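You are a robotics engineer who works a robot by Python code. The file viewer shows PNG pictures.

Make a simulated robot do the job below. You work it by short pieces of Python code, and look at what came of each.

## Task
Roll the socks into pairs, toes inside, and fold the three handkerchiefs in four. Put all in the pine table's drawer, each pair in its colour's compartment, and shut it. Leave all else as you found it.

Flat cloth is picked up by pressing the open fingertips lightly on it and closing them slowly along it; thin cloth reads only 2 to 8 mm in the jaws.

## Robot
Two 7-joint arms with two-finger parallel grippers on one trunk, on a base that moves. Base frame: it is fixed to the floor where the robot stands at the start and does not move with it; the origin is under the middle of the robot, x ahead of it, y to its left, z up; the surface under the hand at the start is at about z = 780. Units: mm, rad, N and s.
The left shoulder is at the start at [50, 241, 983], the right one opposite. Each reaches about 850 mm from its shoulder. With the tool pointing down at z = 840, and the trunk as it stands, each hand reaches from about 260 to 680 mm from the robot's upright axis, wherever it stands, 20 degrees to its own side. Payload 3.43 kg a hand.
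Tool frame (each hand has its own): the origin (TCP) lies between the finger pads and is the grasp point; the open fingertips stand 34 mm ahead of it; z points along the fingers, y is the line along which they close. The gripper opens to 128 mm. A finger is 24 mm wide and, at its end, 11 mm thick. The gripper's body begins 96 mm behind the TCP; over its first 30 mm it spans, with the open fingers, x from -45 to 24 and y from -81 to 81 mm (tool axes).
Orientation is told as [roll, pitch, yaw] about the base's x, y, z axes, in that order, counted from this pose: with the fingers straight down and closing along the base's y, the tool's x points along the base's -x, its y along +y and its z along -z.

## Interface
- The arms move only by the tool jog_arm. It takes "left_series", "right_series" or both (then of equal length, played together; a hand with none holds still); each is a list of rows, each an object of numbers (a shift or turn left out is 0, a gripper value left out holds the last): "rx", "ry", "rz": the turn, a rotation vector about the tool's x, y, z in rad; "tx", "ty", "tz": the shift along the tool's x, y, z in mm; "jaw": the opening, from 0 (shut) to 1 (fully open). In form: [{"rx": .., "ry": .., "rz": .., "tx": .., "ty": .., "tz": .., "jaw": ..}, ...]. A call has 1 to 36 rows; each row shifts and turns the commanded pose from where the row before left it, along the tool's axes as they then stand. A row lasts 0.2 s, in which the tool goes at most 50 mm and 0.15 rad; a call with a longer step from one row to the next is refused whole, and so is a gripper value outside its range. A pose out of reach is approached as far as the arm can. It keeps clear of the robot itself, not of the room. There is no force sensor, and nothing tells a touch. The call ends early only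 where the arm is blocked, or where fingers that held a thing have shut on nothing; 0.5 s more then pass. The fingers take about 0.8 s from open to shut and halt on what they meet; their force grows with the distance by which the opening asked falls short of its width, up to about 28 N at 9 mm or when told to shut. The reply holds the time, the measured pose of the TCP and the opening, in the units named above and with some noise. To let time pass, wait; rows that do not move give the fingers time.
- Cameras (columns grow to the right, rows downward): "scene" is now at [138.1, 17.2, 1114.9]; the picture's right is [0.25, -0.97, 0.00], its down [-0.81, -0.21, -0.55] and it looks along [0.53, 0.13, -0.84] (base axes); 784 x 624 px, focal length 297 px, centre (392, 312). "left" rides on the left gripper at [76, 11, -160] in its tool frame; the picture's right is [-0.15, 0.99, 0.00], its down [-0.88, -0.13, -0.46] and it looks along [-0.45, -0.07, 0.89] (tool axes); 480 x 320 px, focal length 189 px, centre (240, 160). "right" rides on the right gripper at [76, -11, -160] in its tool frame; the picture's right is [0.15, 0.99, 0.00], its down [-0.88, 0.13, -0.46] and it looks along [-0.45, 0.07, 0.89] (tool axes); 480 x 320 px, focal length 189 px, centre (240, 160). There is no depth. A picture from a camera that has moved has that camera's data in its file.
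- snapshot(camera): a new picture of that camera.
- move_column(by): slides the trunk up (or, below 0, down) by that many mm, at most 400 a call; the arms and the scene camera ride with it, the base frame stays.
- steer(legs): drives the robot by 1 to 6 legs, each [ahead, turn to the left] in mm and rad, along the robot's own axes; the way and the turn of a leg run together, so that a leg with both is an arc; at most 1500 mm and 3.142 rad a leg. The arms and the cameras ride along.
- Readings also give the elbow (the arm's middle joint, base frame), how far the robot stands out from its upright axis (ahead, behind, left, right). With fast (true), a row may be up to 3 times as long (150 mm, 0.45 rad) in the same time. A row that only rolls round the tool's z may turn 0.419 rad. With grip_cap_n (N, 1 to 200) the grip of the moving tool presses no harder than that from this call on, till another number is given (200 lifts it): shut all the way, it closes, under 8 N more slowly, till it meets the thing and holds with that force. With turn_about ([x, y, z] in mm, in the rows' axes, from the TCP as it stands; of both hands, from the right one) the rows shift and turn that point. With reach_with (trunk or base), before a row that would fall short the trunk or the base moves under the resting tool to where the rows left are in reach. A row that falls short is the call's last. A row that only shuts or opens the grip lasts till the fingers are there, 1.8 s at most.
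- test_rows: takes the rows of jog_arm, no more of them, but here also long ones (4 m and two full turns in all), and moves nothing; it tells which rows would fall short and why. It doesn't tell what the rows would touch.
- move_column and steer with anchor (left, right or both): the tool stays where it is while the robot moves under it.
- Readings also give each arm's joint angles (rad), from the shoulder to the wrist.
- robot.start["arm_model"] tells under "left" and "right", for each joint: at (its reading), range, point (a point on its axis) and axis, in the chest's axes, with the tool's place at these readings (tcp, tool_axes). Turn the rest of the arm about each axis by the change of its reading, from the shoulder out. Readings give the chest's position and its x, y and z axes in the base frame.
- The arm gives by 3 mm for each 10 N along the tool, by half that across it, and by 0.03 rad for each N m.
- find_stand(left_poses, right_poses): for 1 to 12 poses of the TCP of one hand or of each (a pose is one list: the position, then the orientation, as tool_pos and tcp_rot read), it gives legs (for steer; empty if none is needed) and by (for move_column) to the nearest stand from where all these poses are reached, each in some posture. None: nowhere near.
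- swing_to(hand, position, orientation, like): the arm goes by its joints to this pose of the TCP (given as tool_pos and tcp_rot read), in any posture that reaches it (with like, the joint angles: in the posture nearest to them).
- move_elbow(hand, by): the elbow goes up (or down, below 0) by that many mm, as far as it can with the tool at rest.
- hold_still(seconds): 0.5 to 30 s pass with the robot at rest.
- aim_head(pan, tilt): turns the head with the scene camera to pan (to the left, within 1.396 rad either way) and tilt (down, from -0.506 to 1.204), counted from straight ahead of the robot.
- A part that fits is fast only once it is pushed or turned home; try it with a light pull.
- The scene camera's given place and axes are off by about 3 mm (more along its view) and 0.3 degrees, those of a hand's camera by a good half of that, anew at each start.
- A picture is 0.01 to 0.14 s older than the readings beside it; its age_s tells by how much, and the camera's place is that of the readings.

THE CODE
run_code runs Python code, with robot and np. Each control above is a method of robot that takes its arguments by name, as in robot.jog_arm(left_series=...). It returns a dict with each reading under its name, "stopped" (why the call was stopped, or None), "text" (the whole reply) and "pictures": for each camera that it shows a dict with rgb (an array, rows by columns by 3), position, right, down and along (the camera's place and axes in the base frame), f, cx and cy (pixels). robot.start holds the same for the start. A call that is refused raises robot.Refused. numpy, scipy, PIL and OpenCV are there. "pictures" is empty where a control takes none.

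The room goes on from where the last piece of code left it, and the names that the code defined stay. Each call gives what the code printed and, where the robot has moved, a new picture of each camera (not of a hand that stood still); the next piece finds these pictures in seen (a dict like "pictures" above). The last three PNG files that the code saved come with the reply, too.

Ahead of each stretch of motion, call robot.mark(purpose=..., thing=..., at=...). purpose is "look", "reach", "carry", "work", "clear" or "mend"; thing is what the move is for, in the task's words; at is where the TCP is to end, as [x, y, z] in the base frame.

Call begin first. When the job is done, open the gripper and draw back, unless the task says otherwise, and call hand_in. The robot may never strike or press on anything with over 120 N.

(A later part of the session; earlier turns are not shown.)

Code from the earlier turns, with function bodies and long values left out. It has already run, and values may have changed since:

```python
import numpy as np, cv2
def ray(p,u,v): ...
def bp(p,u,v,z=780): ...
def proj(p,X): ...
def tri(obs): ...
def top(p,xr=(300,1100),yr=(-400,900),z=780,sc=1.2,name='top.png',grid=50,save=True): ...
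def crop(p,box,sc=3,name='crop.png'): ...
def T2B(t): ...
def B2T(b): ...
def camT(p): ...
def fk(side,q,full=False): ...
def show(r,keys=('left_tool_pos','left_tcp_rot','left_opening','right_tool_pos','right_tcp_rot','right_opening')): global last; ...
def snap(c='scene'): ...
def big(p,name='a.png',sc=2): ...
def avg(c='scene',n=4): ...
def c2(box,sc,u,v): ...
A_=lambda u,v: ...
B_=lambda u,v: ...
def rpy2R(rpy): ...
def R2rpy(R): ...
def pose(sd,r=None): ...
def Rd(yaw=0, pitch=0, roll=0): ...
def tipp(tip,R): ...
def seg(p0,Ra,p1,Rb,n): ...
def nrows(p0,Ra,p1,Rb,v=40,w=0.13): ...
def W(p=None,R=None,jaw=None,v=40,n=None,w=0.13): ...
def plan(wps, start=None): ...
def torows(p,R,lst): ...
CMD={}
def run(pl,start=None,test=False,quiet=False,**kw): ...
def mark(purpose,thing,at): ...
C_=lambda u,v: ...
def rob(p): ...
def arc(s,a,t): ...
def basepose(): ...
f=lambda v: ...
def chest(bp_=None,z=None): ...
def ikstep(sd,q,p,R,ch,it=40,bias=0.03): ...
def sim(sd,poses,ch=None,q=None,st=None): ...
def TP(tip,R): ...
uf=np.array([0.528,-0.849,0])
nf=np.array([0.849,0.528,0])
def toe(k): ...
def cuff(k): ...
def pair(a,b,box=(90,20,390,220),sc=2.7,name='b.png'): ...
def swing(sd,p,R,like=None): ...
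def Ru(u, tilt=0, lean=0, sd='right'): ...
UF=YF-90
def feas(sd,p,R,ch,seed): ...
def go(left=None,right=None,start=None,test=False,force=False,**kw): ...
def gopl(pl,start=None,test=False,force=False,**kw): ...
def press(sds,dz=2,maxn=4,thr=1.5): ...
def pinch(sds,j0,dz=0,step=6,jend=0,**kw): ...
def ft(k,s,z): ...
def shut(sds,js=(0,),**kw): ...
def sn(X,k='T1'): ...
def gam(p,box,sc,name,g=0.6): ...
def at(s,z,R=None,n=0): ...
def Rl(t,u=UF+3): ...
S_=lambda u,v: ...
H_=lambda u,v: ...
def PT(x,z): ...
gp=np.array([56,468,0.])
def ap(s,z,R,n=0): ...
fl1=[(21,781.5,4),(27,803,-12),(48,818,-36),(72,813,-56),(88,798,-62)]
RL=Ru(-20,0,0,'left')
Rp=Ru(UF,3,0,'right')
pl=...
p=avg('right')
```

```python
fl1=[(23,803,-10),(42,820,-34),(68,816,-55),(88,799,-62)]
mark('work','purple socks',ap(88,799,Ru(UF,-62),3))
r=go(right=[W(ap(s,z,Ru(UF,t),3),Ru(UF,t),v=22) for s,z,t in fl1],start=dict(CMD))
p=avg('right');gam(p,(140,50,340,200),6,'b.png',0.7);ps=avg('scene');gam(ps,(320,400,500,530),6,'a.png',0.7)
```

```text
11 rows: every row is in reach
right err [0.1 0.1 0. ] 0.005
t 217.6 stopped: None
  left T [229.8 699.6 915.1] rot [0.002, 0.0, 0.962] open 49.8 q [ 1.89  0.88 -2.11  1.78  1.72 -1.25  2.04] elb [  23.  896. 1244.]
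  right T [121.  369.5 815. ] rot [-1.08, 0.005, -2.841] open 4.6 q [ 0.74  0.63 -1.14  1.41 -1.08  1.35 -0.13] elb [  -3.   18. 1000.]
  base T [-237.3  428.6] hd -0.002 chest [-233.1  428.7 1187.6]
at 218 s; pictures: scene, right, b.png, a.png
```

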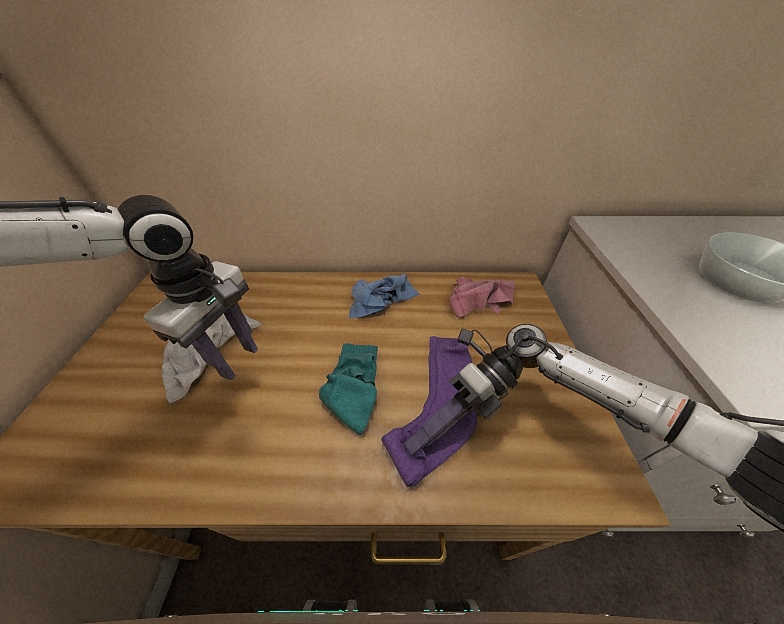

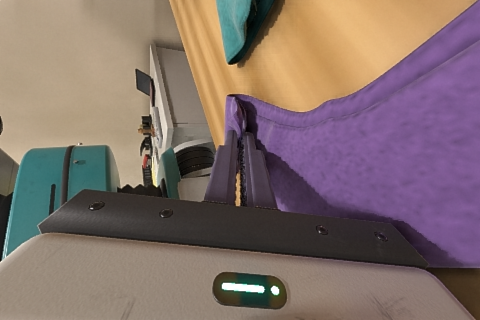

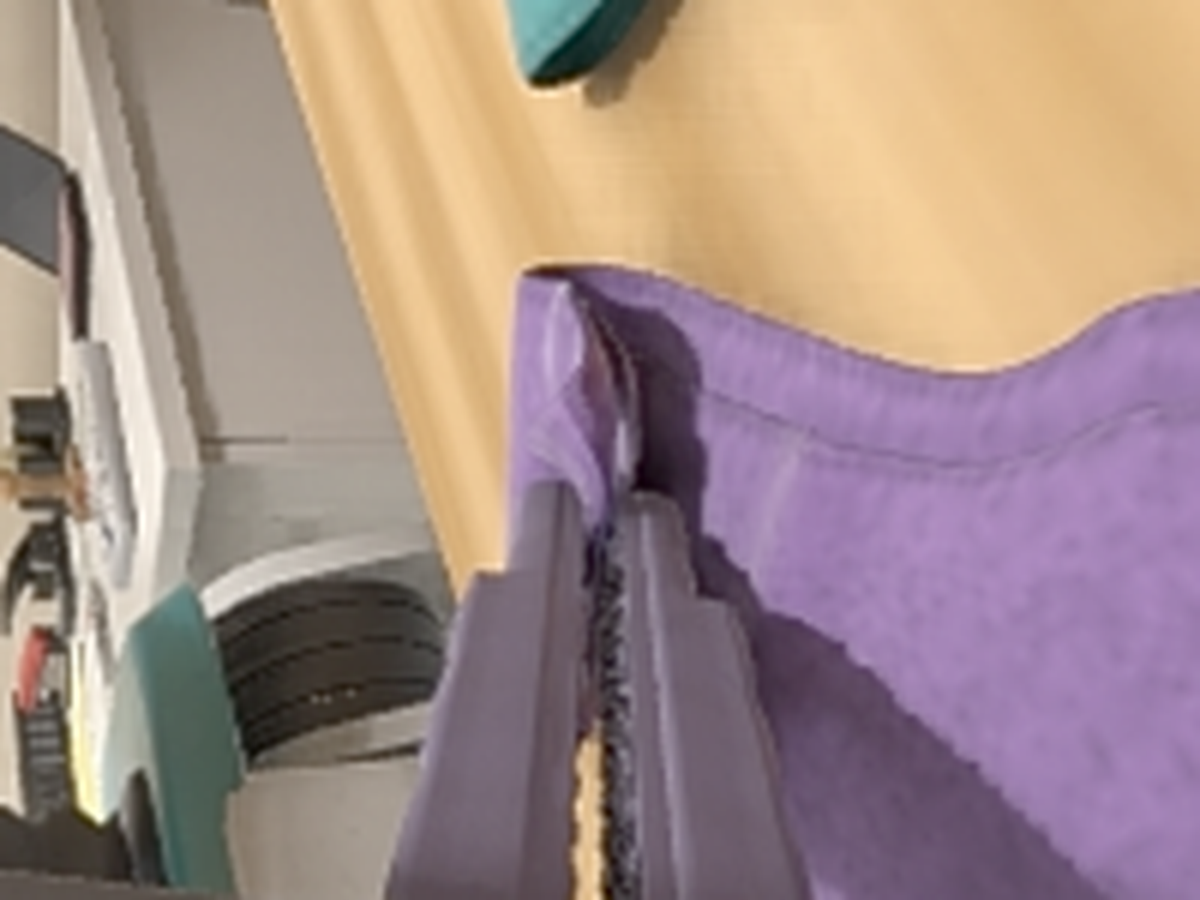

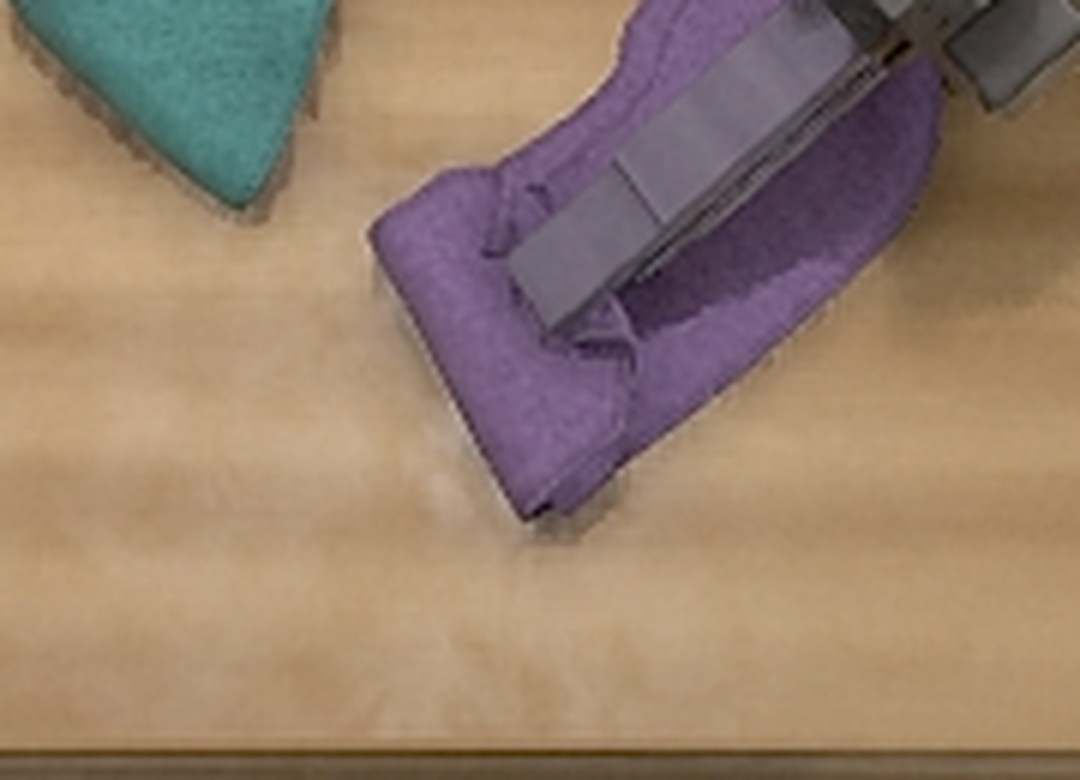

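```python
p0,Ra=CMD['right']
up=Ra[:,1]*np.sign(Ra[2,1])
mark('clear','purple socks',ap(75,850,Ru(UF,0),3))
r=go(right=[W(p0+up*3+[0,0,-2],Ra,20,n=1),W(p0+up*8+[0,0,-3],Ra,20,n=2),W(p0+up*6-Ra[:,2]*30+[0,0,-4],Ra,22,v=12),W(ap(112,845,Ru(UF,-40),3),Ru(UF,-40),30),W(ap(72,845,Ru(UF,5),3),Ru(UF,5),44)],start=dict(CMD))
p=avg('right');gam(p,(140,50,340,200),6,'b.png',0.7);ps=avg('scene');gam(ps,(320,400,500,530),6,'a.png',0.7);top(p,(20,220),(300,500),790,4,'c.png',grid=20)
```

```text
16 rows: every row is in reach
right err [ 0.4 -0.4 -0.3] 0.007
t 221.3 stopped: None
  left T [230.  699.4 915.1] rot [0.004, 0.0, 0.96] open 49.8 q [ 1.89  0.88 -2.11  1.78  1.72 -1.25  2.04] elb [  23.  896. 1244.]
  right T [ 95.4 410.6 878.6] rot [0.093, 0.003, -2.845] open 43.7 q [ 1.27  0.25 -1.54  1.98 -1.9   1.73  1.16] elb [ 108.  130. 1098.]
  base T [-237.3  428.6] hd -0.002 chest [-233.   428.4 1187.6]
at 221 s; pictures: scene, right, b.png, a.png, c.png
```

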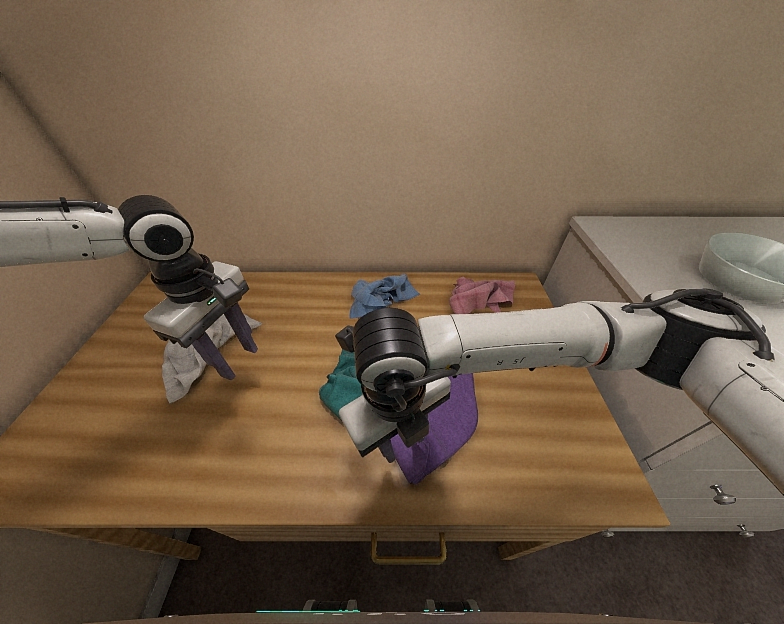

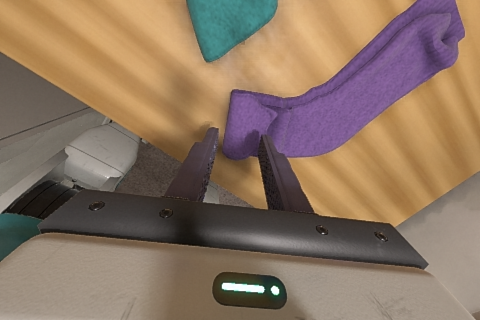

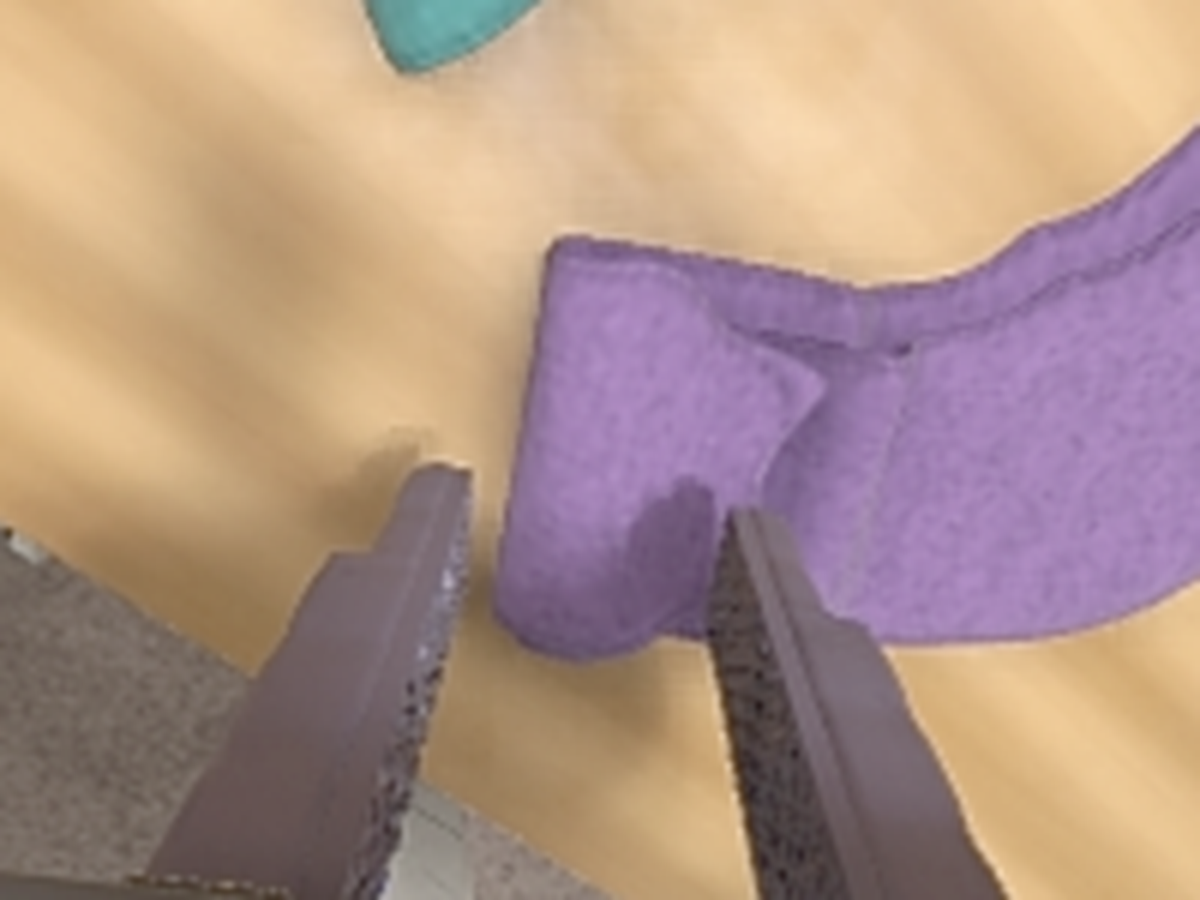

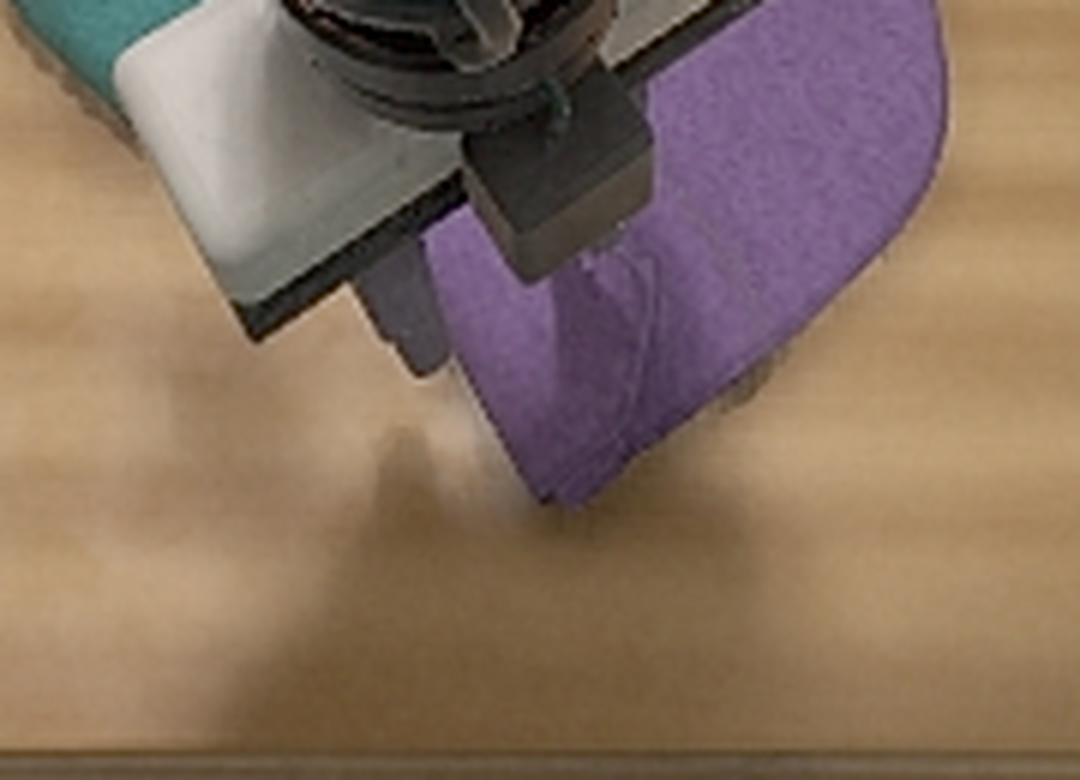

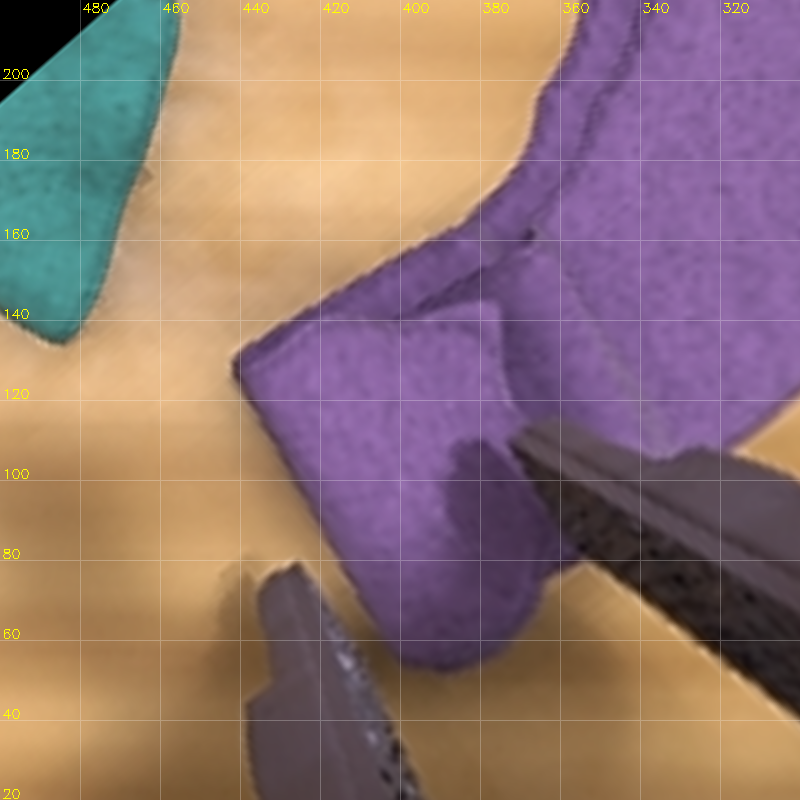

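```python
Rp=Ru(UF,7,0,'right')
mark('reach','purple socks',ap(73,783,Rp,5))
r=go(right=[W(ap(71,800,Rp,5),Rp,35,v=25),W(ap(72,784.5,Rp,5),Rp,35,v=8)],start=dict(CMD))
p=avg('right');gam(p,(160,70,320,200),6,'a.png',0.7)
pl={'right':[(ap(s,z,Rp,5),Rp,j) for s,z,j in((72.5,783.2,20),(73,782.2,0))]}
r=run(pl,start=dict(CMD))
p=avg('right');gam(p,(160,70,320,200),6,'b.png',0.7)
```

```text
4 rows: every row is in reach
right err [-0.   0.5  1.4] 0.005
t 222.3 stopped: None
  left T [229.7 699.6 915.3] rot [0.002, 0.0, 0.962] open 49.8 q [ 1.89  0.88 -2.11  1.78  1.72 -1.25  2.04] elb [  23.  896. 1244.]
  right T [ 96.1 413.6 819.6] rot [0.126, 0.0, -2.845] open 34.7 q [ 1.19  0.22 -1.66  1.89 -2.03  1.65  1.14] elb [ 100.  139. 1072.]
  base T [-237.3  428.6] hd -0.002 chest [-233.3  428.6 1187.7]
right err [1.5 0.2 4.4] 0.015
t 223.1 stopped: None
  left T [229.5 699.6 915. ] rot [0.002, 0.0, 0.962] open 49.8 q [ 1.89  0.88 -2.11  1.78  1.72 -1.25  2.04] elb [  23.  896. 1244.]
  right T [ 98.1 412.4 820.3] rot [0.136, 0.005, -2.845] open 6.3 q [ 1.19  0.22 -1.66  1.89 -2.04  1.66  1.14] elb [ 100.  139. 1073.]
  base T [-237.3  428.6] hd -0.002 chest [-233.6  428.6 1187.7]
at 223 s; pictures: scene, right, a.png, b.png
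```

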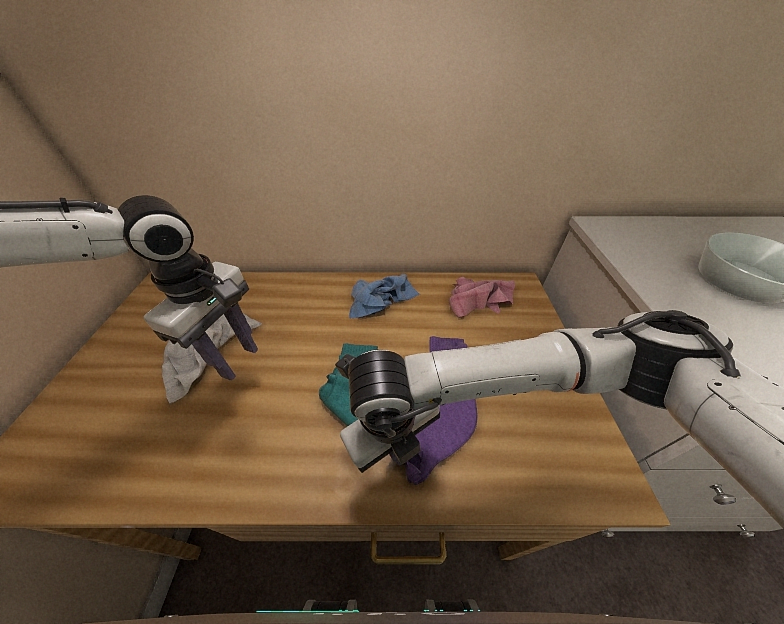

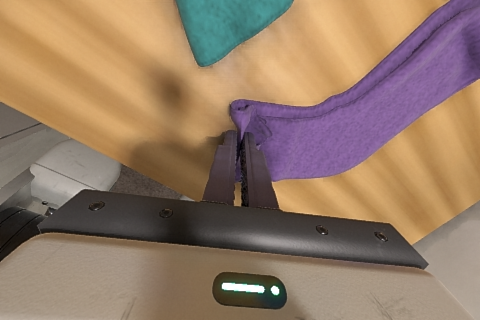

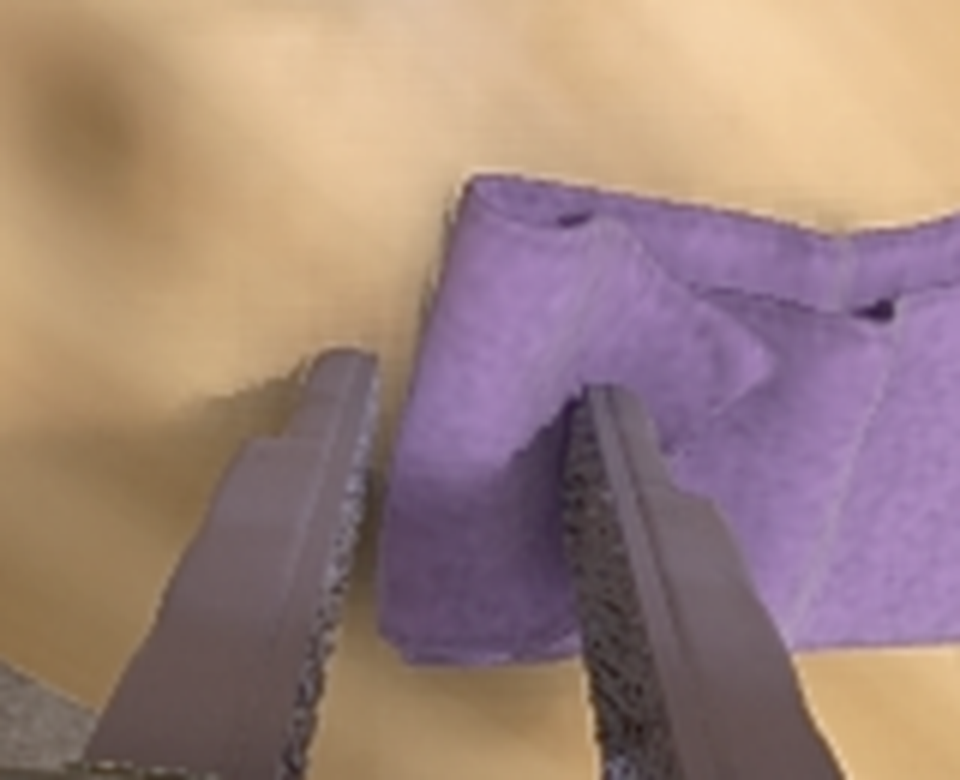

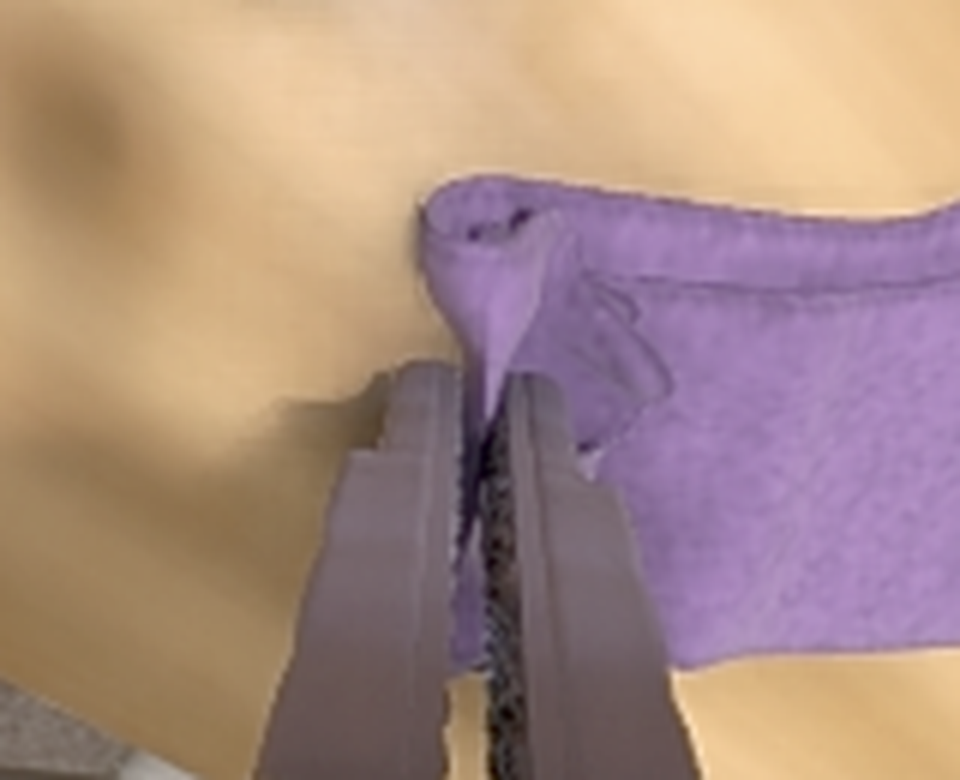

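```python
fl=[(77,806,-10),(96,823,-36),(122,821,-58)]
mark('work','purple socks',ap(146,801,Ru(UF,-62),5))
r=go(right=[W(ap(s,z,Ru(UF,t),5),Ru(UF,t),v=22) for s,z,t in fl],start=dict(CMD))
p=avg('right');gam(p,(160,70,320,200),6,'b.png',0.7);ps=avg('scene');gam(ps,(350,380,530,510),6,'a.png',0.7)
```

```text
10 rows: every row is in reach
right err [ 0.3  0.2 -0.3] 0.001
t 226.0 stopped: None
  left T [229.8 699.6 915.1] rot [0.002, 0.0, 0.962] open 49.8 q [ 1.89  0.88 -2.11  1.78  1.72 -1.25  2.04] elb [  23.  896. 1244.]
  right T [140.2 342.7 838.7] rot [-1.012, 0.0, -2.841] open 5.8 q [ 0.84  0.7  -1.18  1.44 -1.06  1.38 -0.09] elb [   6.    2. 1026.]
  base T [-237.3  428.6] hd -0.002 chest [-233.   428.7 1187.6]
at 226 s; pictures: scene, right, b.png, a.png
```

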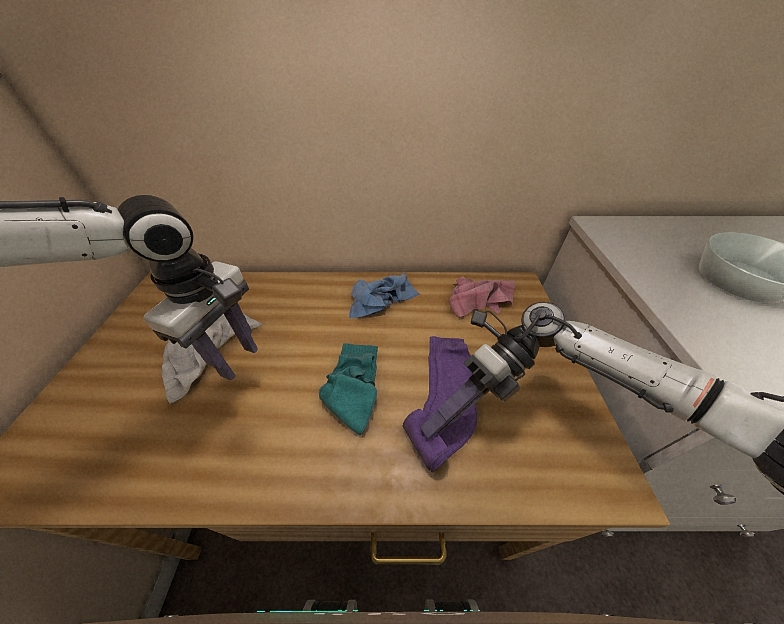

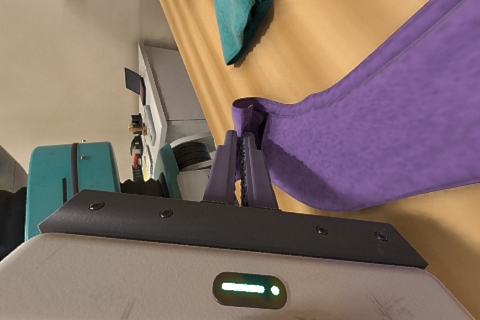

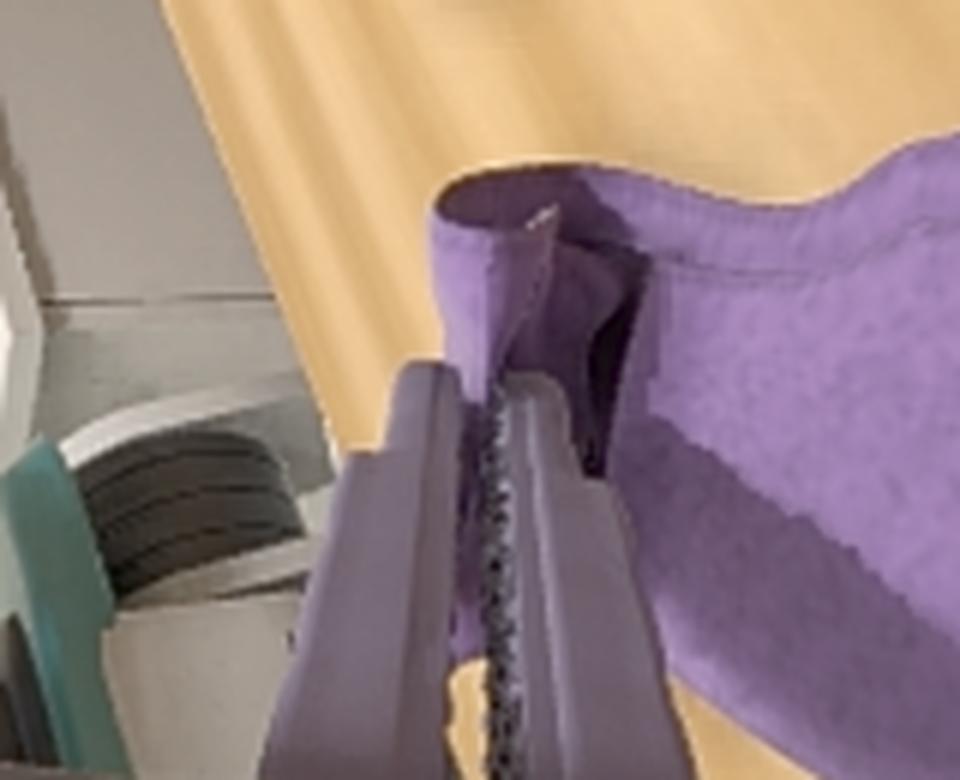

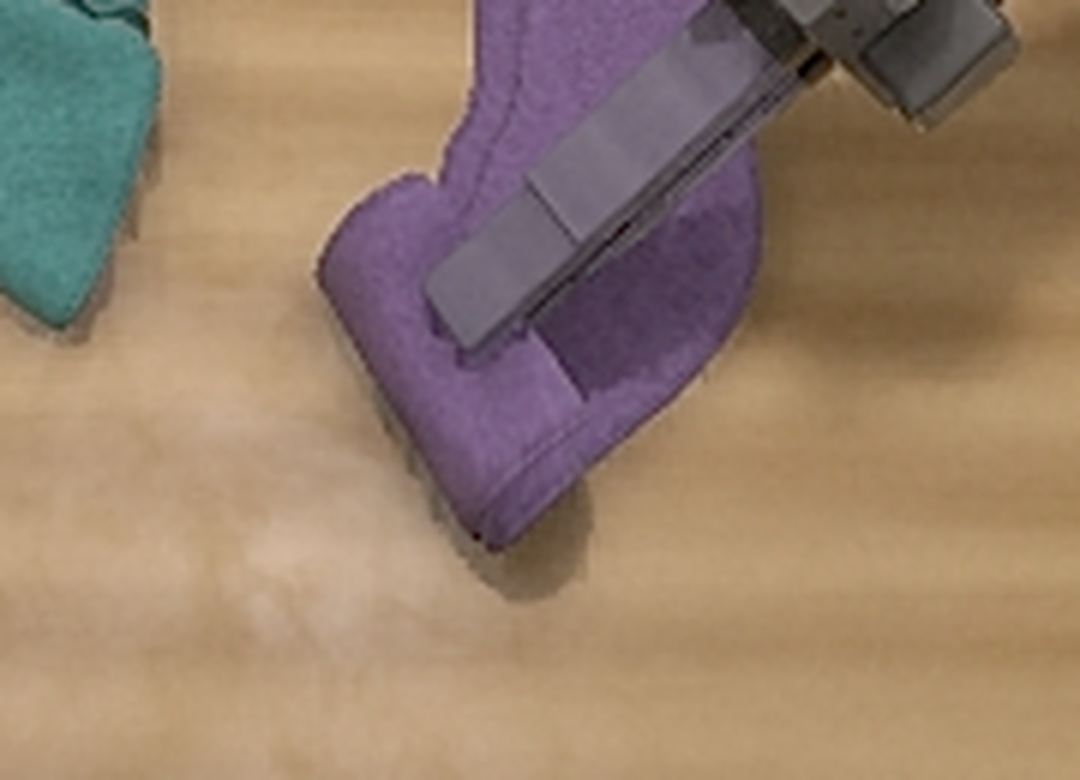

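```python
r=go(right=[W(ap(s,z,Ru(UF,t),5),Ru(UF,t),v=18) for s,z,t in [(138,813,-63),(146,801,-63)]],start=dict(CMD))
p=avg('right');gam(p,(160,70,320,200),6,'a.png',0.7)
def release(sd,tail,jaw=20,out=30):
    p0,Ra=CMD[sd];up=Ra[:,1]*np.sign(Ra[2,1])
    return go(**{sd:[W(p0+up*3+[0,0,-2],Ra,jaw,n=1),W(p0+up*(jaw/2-2)+[0,0,-3],Ra,jaw,n=2),W(p0+up*(jaw/2-4)-Ra[:,2]*out+[0,0,-4],Ra,jaw+2,v=12)]+tail},start=dict(CMD))
mark('clear','purple socks',ap(128,848,Ru(UF,5),5))
r=release('right',[W(ap(168,848,Ru(UF,-40),5),Ru(UF,-40),30),W(ap(128,848,Ru(UF,5),5),Ru(UF,5),38)])
p=avg('right');gam(p,(140,50,340,200),6,'b.png',0.7);top(p,(40,400),(220,440),790,3,'c.png',grid=20)
```

```text
3 rows: every row is in reach
right err [-0.2 -0.6 -0.6] 0.002
t 227.2 stopped: None
  left T [229.9 699.7 915. ] rot [0.003, 0.0, 0.962] open 49.8 q [ 1.89  0.88 -2.11  1.78  1.72 -1.25  2.04] elb [  23.  896. 1244.]
  right T [153.2 320.4 815.8] rot [-1.1, -0.002, -2.841] open 5.8 q [ 0.81  0.64 -1.16  1.22 -1.    1.48 -0.26] elb [   8.   15. 1015.]
  base T [-237.3  428.6] hd -0.002 chest [-233.   428.6 1187.6]
17 rows: every row is in reach
right err [ 0.2 -0.3 -1.1] 0.003
t 231.0 stopped: None
  left T [229.9 699.4 915. ] rot [0.003, 0.0, 0.96] open 49.8 q [ 1.89  0.88 -2.11  1.78  1.72 -1.25  2.05] elb [  23.  895. 1244.]
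  right T [126.5 364.2 880.8] rot [0.086, -0.002, -2.843] open 37.7 q [ 1.3   0.41 -1.54  2.   -1.87  1.68  1.02] elb [  98.   82. 1111.]
  base T [-237.3  428.6] hd -0.002 chest [-233.   428.4 1188.1]
at 231 s; pictures: scene, right, a.png, b.png, c.png
```

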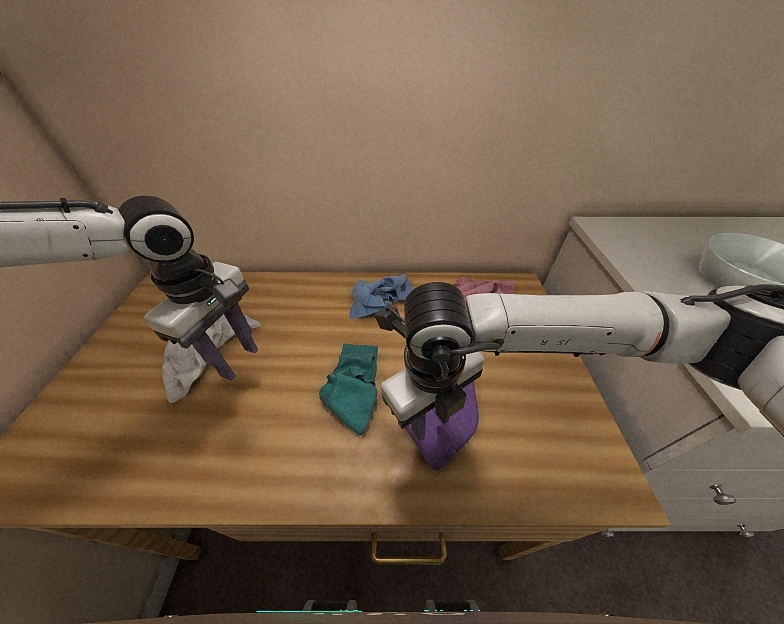

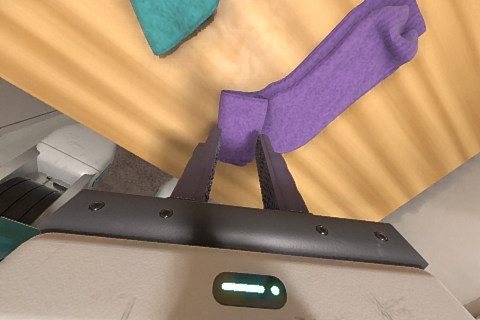

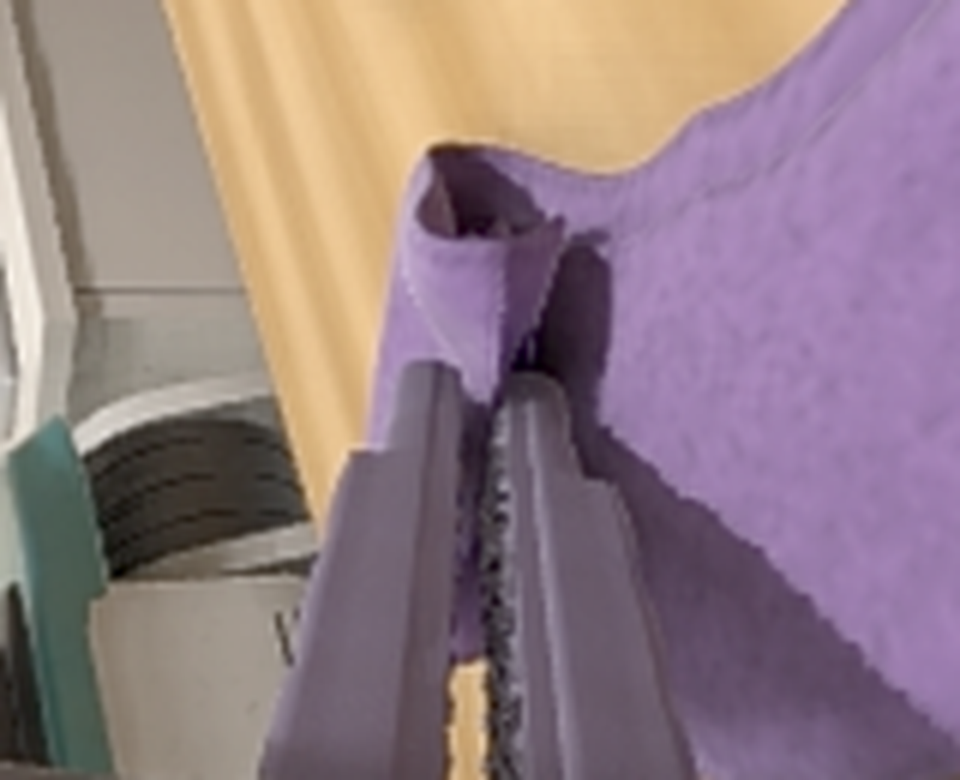

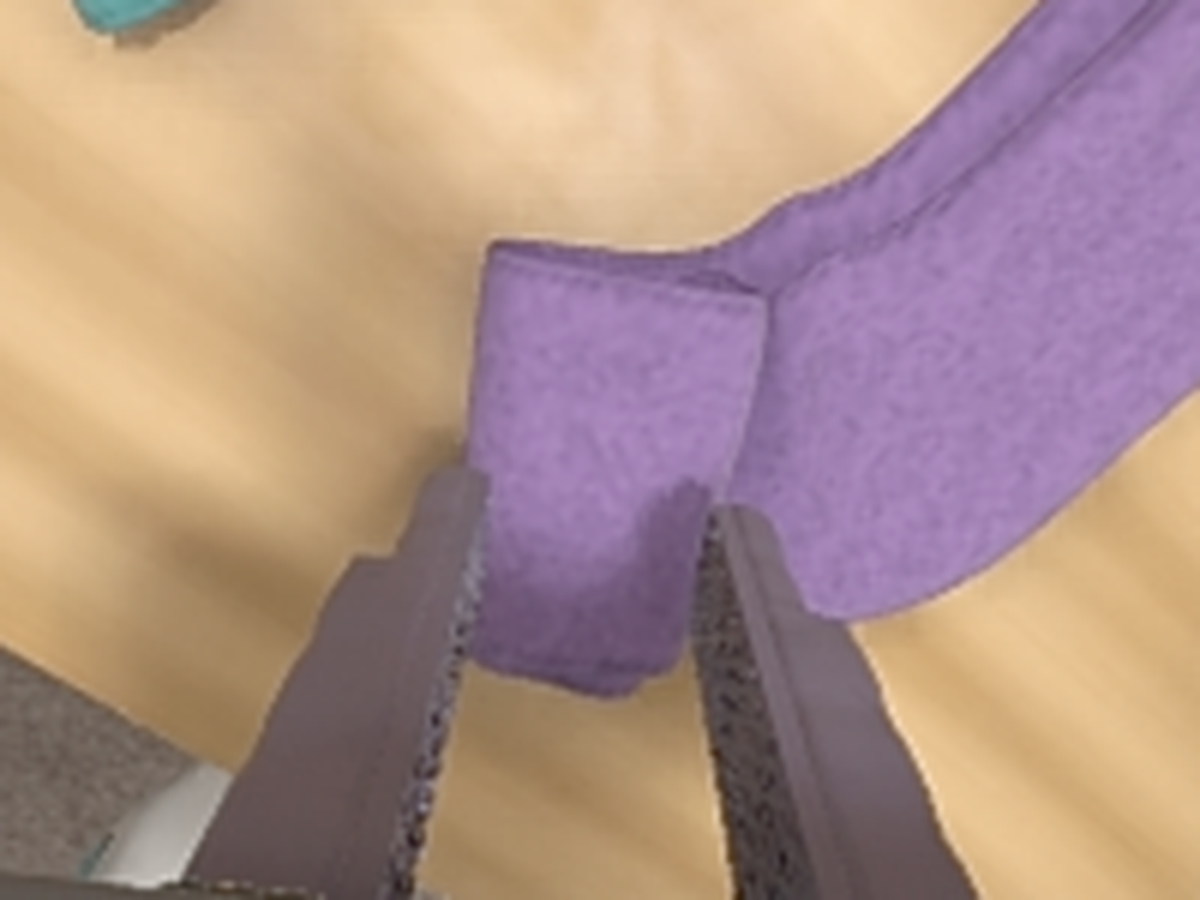

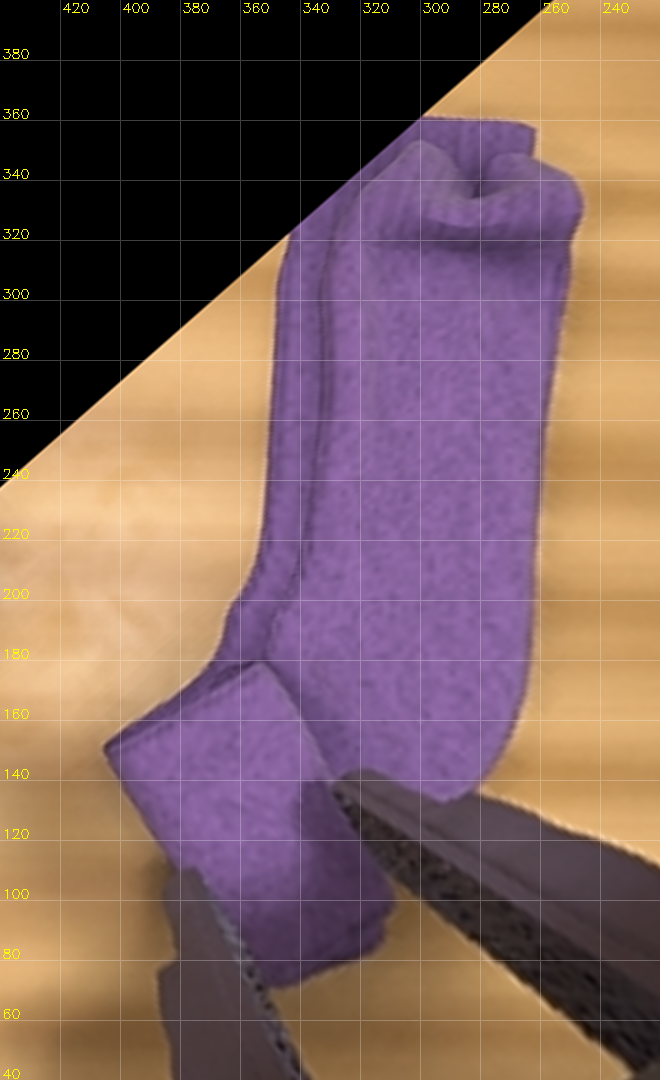

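```python
Rp=Ru(UF,9,0,'right')
mark('reach','purple socks',ap(118,784,Rp,0))
r=go(right=[W(ap(116,806,Rp,0),Rp,36,v=25),W(ap(117,786,Rp,0),Rp,36,v=8),W(ap(117.6,784.8,Rp,0),Rp,20,n=1),W(ap(118,783.6,Rp,0),Rp,0,n=1),W(ap(118,783.6,Rp,0),Rp,0,n=1)],start=dict(CMD))
p=avg('right');gam(p,(160,70,320,200),6,'a.png',0.7)
print(last['right_opening'])
t0=gp+uf*118
pth=[(t0+[-14,2,810],Ru(UF+4,-2)),(t0+[-22,0,836],Ru(UF+14,-22)),(t0+[0,-18,844],Ru(UF+26,-42))]
sim('right',[TP(*a) for a in pth]+[TP([168,308,803],Ru(-8,-46))])
```

```text
8 rows: every row is in reach
right err [0.8 0.8 5.7] 0.015
t 232.7 stopped: None
  left T [229.1 699.8 915.1] rot [0.002, 0.0, 0.962] open 49.8 q [ 1.89  0.88 -2.12  1.78  1.72 -1.25  2.05] elb [  23.  896. 1244.]
  right T [116.3 373.2 822.9] rot [0.171, 0.005, -2.845] open 5.8 q [ 1.22  0.32 -1.67  1.94 -2.04  1.65  1.09] elb [  97.  108. 1084.]
  base T [-237.3  428.6] hd -0.002 chest [-234.   428.8 1188.3]
5.8
   [105. 369. 844.] q [ 1.23  0.48 -1.58  2.02 -1.9   1.53  0.92] bad 0.0 elb [  83.   63. 1092.]
   [105. 359. 868.] q [ 1.19  0.64 -1.45  1.92 -1.55  1.4   0.43] bad 0.0 elb [  58.   18. 1093.]
   [138. 338. 869.] q [ 1.15  0.57 -1.4   1.45 -1.19  1.59 -0.17] bad 0.0 elb [  66.   38. 1081.]
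   [192. 305. 827.] q [ 1.23  0.18 -1.59  0.7  -1.23  1.9  -0.88] bad 0.0 elb [ 106.  151. 1084.]
at 233 s; pictures: scene, right, a.png
```

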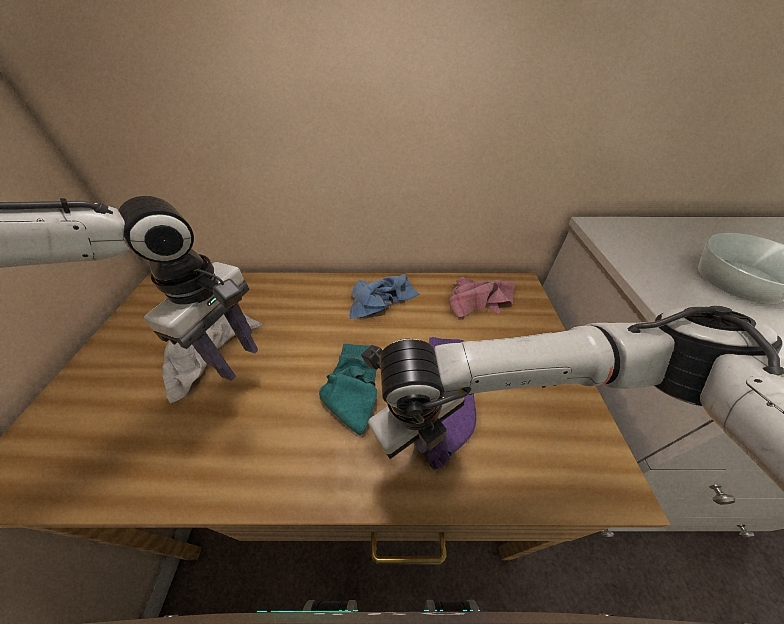

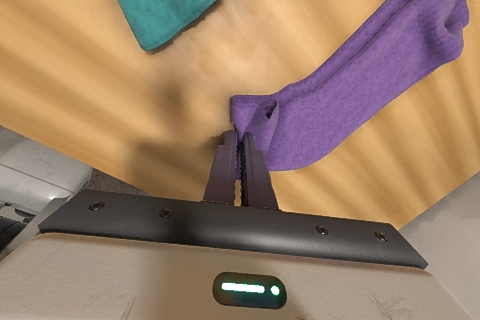

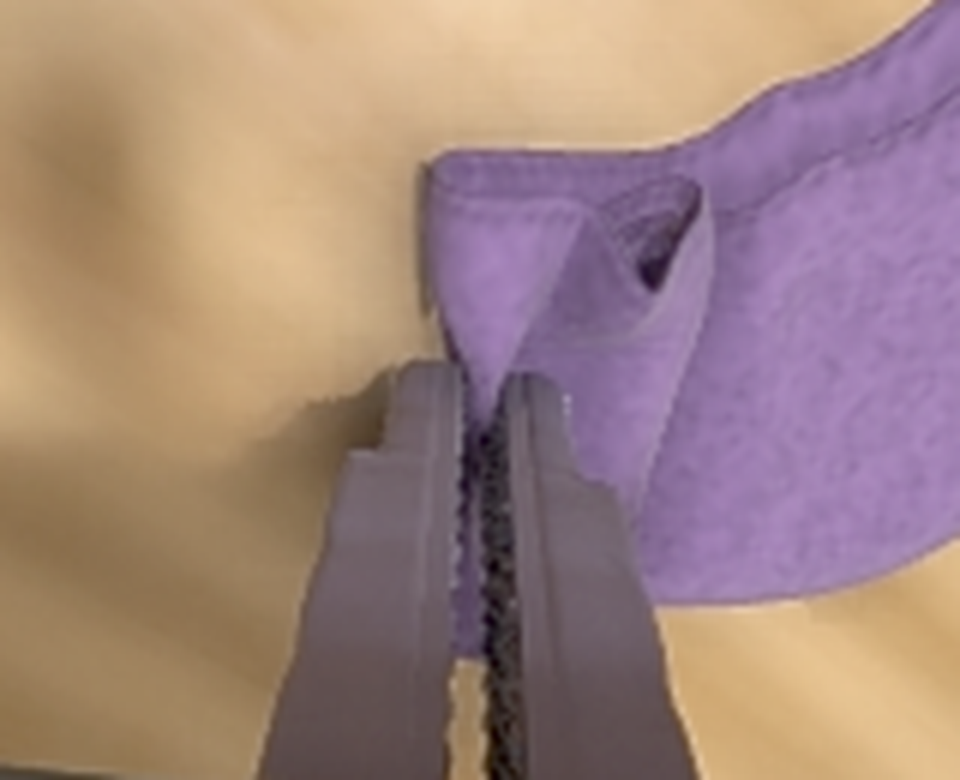

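```python
mark('work','purple socks',tipp([168,308,803],Ru(-8,-46)))
r=go(right=[W(tipp(t,R),R,v=25) for t,R in pth],start=dict(CMD))
p=avg('right');gam(p,(140,50,340,200),6,'b.png',0.7);ps=avg('scene');gam(ps,(350,340,530,510),6,'a.png',0.7);top(ps,(20,400),(220,440),783,3,'c.png',grid=20)
```

```text
9 rows: every row is in reach
right err [ 0.4  0.7 -0.5] 0.003
t 235.0 stopped: None
  left T [229.9 699.6 915. ] rot [0.003, 0.0, 0.962] open 49.8 q [ 1.89  0.88 -2.11  1.78  1.72 -1.25  2.05] elb [  23.  896. 1244.]
  right T [138.  338.5 868.8] rot [-0.735, 0.002, -2.388] open 5.1 q [ 1.12  0.56 -1.35  1.45 -1.22  1.62 -0.16] elb [  64.   40. 1072.]
  base T [-237.3  428.6] hd -0.002 chest [-233.   428.6 1188.1]
at 235 s; pictures: scene, right, b.png, a.png, c.png
```

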